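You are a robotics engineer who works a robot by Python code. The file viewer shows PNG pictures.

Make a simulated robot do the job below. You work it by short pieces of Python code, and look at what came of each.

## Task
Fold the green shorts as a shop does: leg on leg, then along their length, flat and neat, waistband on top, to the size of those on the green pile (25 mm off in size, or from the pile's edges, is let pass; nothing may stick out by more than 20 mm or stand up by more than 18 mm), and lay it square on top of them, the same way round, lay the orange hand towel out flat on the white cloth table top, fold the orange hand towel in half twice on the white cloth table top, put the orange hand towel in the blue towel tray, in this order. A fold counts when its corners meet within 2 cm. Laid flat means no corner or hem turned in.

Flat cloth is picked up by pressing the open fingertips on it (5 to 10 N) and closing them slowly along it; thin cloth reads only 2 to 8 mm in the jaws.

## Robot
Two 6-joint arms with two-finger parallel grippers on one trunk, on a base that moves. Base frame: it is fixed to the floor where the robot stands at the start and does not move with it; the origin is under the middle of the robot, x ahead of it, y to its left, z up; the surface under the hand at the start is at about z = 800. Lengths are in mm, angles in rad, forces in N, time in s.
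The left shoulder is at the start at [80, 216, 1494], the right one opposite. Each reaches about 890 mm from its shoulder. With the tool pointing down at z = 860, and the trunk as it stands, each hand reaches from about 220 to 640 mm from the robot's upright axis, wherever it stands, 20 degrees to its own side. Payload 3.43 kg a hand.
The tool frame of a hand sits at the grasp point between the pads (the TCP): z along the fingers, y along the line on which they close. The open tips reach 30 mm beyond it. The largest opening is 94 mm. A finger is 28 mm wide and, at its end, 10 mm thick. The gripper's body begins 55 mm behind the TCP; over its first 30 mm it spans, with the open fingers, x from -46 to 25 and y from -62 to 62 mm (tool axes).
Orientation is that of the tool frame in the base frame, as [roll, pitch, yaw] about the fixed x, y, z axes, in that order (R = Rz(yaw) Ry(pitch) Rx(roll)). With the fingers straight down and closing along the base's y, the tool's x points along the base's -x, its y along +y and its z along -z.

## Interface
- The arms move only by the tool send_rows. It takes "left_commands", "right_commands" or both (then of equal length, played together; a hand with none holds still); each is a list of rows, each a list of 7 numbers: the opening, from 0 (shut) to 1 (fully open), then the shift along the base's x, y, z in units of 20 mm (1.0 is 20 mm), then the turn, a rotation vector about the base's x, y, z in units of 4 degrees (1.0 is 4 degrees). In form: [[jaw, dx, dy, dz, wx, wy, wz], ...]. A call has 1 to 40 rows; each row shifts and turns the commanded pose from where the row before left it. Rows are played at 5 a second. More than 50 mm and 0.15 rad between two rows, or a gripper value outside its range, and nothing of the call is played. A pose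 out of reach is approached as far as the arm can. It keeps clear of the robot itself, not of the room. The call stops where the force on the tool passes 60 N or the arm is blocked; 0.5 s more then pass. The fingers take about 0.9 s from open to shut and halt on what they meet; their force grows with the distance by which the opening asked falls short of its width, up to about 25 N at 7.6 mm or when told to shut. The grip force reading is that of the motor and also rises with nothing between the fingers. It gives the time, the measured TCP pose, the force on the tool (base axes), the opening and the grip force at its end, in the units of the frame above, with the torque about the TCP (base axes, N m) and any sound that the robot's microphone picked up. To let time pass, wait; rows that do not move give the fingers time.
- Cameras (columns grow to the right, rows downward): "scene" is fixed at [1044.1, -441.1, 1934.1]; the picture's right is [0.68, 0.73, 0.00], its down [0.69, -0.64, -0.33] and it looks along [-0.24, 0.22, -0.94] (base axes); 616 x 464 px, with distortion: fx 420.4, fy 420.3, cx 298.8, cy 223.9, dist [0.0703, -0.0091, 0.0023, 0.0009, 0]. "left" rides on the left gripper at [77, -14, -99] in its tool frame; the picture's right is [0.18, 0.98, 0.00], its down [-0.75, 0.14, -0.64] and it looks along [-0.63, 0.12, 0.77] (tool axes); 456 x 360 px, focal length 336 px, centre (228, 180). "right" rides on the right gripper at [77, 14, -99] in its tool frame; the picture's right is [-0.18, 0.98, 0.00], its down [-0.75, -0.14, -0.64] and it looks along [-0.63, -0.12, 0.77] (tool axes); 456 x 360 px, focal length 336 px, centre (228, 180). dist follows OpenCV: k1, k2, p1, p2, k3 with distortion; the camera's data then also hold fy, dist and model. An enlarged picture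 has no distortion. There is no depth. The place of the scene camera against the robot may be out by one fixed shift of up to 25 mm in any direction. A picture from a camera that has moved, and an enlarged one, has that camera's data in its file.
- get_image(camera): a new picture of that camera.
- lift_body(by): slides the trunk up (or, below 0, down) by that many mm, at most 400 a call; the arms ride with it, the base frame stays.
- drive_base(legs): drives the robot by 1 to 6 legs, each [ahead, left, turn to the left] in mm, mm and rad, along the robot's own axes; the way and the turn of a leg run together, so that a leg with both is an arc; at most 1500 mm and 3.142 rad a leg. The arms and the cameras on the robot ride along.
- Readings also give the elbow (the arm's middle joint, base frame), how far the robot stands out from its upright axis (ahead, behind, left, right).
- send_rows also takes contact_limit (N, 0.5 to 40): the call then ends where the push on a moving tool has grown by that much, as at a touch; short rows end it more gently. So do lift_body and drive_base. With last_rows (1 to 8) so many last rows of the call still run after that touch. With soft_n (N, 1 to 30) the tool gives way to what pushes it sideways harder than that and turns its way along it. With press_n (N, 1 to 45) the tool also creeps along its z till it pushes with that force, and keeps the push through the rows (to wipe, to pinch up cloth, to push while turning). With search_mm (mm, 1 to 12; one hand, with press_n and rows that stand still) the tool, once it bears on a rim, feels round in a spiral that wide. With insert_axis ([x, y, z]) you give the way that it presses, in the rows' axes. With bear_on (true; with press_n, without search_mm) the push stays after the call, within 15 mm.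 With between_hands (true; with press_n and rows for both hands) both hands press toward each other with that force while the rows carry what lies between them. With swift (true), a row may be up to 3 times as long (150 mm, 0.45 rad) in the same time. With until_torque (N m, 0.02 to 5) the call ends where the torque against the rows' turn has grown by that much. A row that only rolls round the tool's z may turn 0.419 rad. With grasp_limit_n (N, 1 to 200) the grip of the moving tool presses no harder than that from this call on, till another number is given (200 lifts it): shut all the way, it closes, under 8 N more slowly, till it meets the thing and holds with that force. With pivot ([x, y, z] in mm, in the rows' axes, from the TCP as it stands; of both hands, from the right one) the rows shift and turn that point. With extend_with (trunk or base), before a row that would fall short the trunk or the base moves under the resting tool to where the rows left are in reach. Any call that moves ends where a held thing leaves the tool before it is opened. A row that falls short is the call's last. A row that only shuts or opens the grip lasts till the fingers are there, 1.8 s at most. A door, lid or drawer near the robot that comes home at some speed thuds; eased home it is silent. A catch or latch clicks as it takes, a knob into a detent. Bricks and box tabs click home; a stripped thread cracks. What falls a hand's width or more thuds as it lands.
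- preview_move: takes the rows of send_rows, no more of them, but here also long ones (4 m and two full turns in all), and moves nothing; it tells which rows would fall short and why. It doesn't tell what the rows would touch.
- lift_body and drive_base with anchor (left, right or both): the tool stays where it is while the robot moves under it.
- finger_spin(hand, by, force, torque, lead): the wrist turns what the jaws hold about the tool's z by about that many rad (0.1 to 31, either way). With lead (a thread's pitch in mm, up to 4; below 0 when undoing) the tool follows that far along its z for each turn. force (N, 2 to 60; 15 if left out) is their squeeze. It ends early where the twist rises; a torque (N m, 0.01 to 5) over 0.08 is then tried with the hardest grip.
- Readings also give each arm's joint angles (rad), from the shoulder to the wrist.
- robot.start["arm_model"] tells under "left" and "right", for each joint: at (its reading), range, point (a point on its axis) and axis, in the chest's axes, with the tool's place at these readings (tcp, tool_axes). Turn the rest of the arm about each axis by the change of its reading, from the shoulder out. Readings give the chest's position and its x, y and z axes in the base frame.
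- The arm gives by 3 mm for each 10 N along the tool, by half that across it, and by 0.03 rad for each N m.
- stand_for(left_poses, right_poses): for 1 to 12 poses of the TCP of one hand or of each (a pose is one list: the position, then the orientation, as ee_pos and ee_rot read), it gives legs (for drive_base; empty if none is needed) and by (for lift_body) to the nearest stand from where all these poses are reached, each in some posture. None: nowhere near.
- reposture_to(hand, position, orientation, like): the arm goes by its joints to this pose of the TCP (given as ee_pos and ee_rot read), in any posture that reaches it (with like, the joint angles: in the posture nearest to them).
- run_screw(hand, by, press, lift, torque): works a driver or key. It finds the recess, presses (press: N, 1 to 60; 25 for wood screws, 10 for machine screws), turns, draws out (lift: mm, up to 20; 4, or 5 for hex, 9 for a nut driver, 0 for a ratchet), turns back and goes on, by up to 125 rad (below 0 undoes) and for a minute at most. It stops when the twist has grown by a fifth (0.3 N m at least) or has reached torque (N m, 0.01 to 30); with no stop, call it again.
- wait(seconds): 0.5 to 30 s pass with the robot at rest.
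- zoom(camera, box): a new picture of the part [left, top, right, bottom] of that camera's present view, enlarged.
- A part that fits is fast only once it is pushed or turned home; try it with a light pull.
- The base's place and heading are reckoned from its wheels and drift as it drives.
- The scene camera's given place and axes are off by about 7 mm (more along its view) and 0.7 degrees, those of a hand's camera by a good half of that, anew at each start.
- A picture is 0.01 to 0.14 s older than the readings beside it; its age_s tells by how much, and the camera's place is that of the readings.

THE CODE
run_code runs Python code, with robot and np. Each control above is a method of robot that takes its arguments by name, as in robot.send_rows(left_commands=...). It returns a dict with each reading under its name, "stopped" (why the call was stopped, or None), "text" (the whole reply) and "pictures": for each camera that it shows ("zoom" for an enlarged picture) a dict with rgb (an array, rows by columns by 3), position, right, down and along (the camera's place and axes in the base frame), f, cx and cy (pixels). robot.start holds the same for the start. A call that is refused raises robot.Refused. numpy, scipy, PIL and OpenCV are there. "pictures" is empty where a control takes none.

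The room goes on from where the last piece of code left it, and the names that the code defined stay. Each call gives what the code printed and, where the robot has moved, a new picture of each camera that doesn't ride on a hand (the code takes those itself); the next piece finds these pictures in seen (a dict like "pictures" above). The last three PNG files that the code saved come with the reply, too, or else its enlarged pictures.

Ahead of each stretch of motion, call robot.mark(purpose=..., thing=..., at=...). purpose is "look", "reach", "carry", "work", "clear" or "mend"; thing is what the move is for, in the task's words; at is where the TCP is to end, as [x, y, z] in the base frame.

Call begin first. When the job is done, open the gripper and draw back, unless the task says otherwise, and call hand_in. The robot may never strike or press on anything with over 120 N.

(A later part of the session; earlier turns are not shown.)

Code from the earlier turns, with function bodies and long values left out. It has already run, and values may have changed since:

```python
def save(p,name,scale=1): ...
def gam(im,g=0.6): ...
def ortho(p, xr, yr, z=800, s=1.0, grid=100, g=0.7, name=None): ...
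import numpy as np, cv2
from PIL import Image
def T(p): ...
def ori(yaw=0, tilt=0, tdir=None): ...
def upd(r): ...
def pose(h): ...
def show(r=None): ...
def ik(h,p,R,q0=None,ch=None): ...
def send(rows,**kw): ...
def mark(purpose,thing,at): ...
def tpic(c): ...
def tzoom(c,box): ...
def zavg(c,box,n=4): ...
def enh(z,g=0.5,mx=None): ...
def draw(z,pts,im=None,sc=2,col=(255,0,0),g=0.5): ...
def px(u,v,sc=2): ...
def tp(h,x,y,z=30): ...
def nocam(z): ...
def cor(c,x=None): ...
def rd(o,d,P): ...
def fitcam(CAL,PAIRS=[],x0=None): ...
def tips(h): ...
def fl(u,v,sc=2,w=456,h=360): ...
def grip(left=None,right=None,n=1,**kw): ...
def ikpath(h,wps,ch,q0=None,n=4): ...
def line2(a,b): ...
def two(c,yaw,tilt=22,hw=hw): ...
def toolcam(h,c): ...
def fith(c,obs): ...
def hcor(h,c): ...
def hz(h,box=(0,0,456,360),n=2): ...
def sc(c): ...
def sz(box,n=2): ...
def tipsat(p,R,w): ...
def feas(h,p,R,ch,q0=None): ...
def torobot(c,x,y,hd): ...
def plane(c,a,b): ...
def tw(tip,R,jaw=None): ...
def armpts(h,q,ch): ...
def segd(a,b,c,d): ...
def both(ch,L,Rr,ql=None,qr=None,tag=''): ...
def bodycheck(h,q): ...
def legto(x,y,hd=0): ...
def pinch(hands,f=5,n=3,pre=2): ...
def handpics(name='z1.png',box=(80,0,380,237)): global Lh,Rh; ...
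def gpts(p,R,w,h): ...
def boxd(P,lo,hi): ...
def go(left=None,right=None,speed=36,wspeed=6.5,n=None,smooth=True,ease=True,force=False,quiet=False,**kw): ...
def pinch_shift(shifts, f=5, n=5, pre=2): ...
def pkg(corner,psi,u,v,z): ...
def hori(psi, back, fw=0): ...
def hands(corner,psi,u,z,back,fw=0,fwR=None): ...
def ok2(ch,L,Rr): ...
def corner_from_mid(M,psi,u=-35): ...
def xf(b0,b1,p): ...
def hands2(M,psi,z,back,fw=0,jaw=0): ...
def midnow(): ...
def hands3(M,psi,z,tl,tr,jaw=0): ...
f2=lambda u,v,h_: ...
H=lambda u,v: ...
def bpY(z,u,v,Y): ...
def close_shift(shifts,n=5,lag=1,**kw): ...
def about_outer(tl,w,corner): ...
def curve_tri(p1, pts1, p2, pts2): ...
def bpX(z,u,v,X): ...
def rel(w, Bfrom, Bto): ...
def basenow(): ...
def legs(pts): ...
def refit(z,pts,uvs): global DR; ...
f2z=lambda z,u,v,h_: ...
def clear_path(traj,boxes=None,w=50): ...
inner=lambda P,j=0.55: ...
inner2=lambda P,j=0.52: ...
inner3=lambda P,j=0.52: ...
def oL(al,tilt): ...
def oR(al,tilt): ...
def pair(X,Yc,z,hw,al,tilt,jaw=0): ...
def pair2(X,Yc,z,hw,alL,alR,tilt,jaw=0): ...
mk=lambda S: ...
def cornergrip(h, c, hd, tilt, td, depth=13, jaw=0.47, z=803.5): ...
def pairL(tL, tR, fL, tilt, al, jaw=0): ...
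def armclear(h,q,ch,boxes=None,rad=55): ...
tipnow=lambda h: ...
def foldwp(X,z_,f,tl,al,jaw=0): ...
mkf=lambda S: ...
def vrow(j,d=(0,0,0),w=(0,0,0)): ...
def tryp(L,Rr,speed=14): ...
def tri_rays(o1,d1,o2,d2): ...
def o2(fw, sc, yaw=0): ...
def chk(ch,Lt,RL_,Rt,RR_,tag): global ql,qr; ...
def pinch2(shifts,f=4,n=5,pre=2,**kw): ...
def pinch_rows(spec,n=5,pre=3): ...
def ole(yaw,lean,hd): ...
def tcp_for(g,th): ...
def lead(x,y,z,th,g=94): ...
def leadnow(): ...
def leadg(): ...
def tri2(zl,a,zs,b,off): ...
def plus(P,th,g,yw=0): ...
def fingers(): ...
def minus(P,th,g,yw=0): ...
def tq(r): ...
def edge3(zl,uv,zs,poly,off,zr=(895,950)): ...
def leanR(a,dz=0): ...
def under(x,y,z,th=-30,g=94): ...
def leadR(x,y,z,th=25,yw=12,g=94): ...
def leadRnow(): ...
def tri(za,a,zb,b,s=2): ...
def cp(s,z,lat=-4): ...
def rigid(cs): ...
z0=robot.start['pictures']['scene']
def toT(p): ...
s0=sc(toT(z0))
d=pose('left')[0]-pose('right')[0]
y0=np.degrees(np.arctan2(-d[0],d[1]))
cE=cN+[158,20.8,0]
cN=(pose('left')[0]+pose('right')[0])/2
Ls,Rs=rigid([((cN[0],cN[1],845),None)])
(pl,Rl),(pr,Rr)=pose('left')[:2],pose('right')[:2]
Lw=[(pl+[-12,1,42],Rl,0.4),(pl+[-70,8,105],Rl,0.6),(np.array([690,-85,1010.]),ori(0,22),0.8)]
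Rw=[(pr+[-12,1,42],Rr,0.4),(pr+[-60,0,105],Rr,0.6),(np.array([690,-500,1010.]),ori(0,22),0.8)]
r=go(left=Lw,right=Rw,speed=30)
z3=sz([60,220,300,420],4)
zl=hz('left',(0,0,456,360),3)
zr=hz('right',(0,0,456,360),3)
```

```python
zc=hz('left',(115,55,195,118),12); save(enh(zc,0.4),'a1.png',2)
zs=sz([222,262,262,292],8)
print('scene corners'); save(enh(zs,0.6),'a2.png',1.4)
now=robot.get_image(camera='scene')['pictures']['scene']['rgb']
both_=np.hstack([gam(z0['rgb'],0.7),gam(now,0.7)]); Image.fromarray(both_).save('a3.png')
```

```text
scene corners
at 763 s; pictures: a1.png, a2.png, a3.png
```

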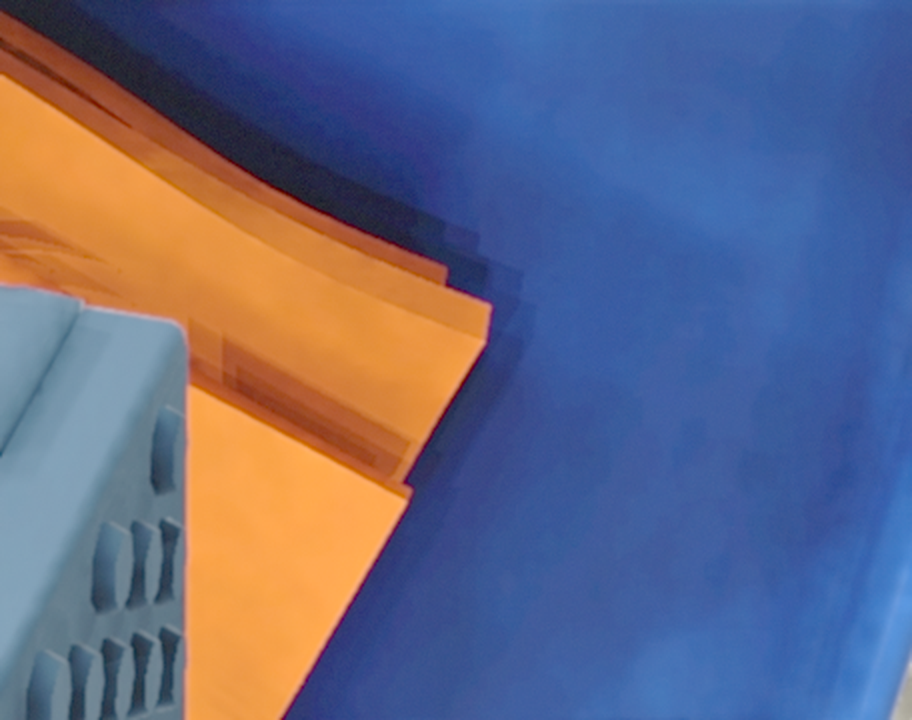

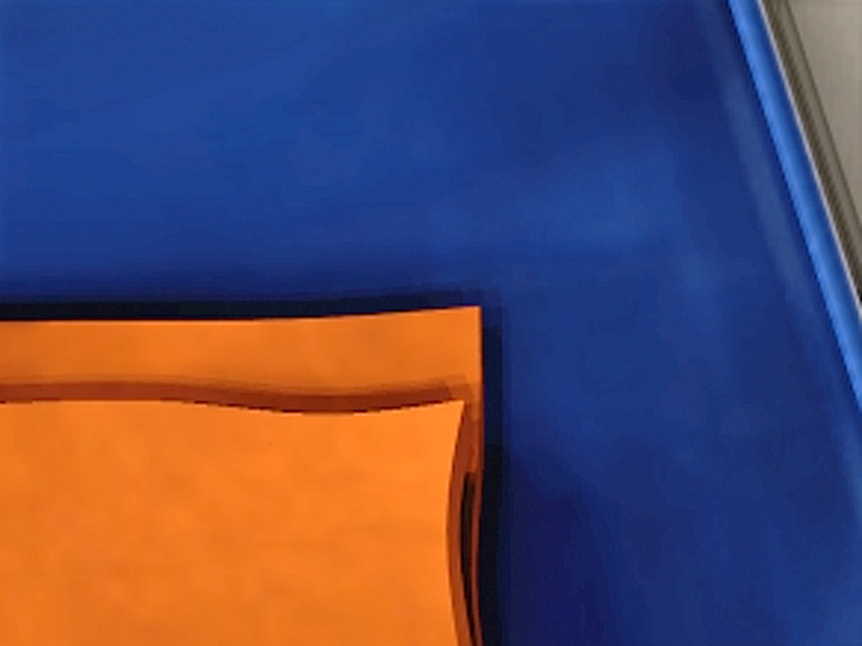

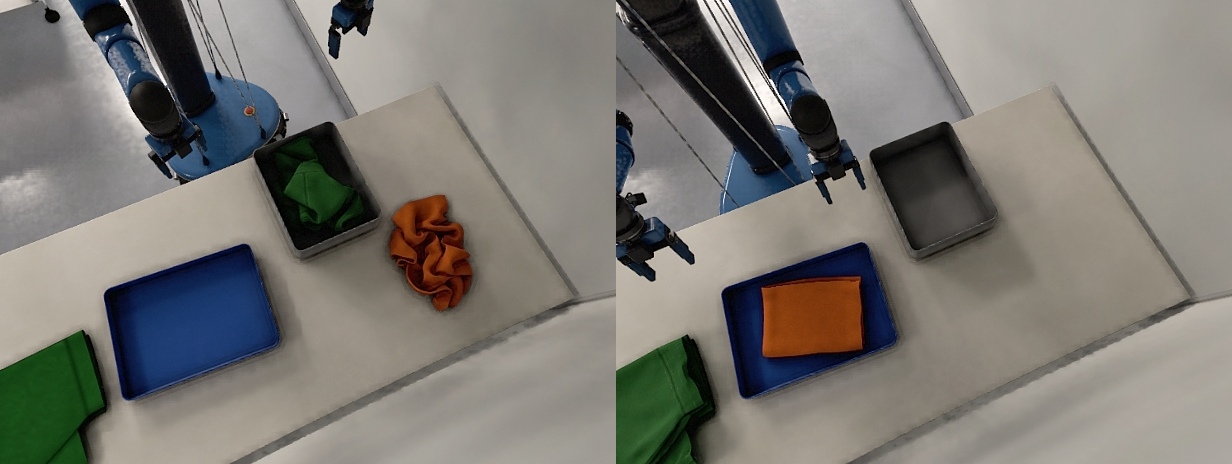

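Request:
hand_in()

```text
Handed in.
```

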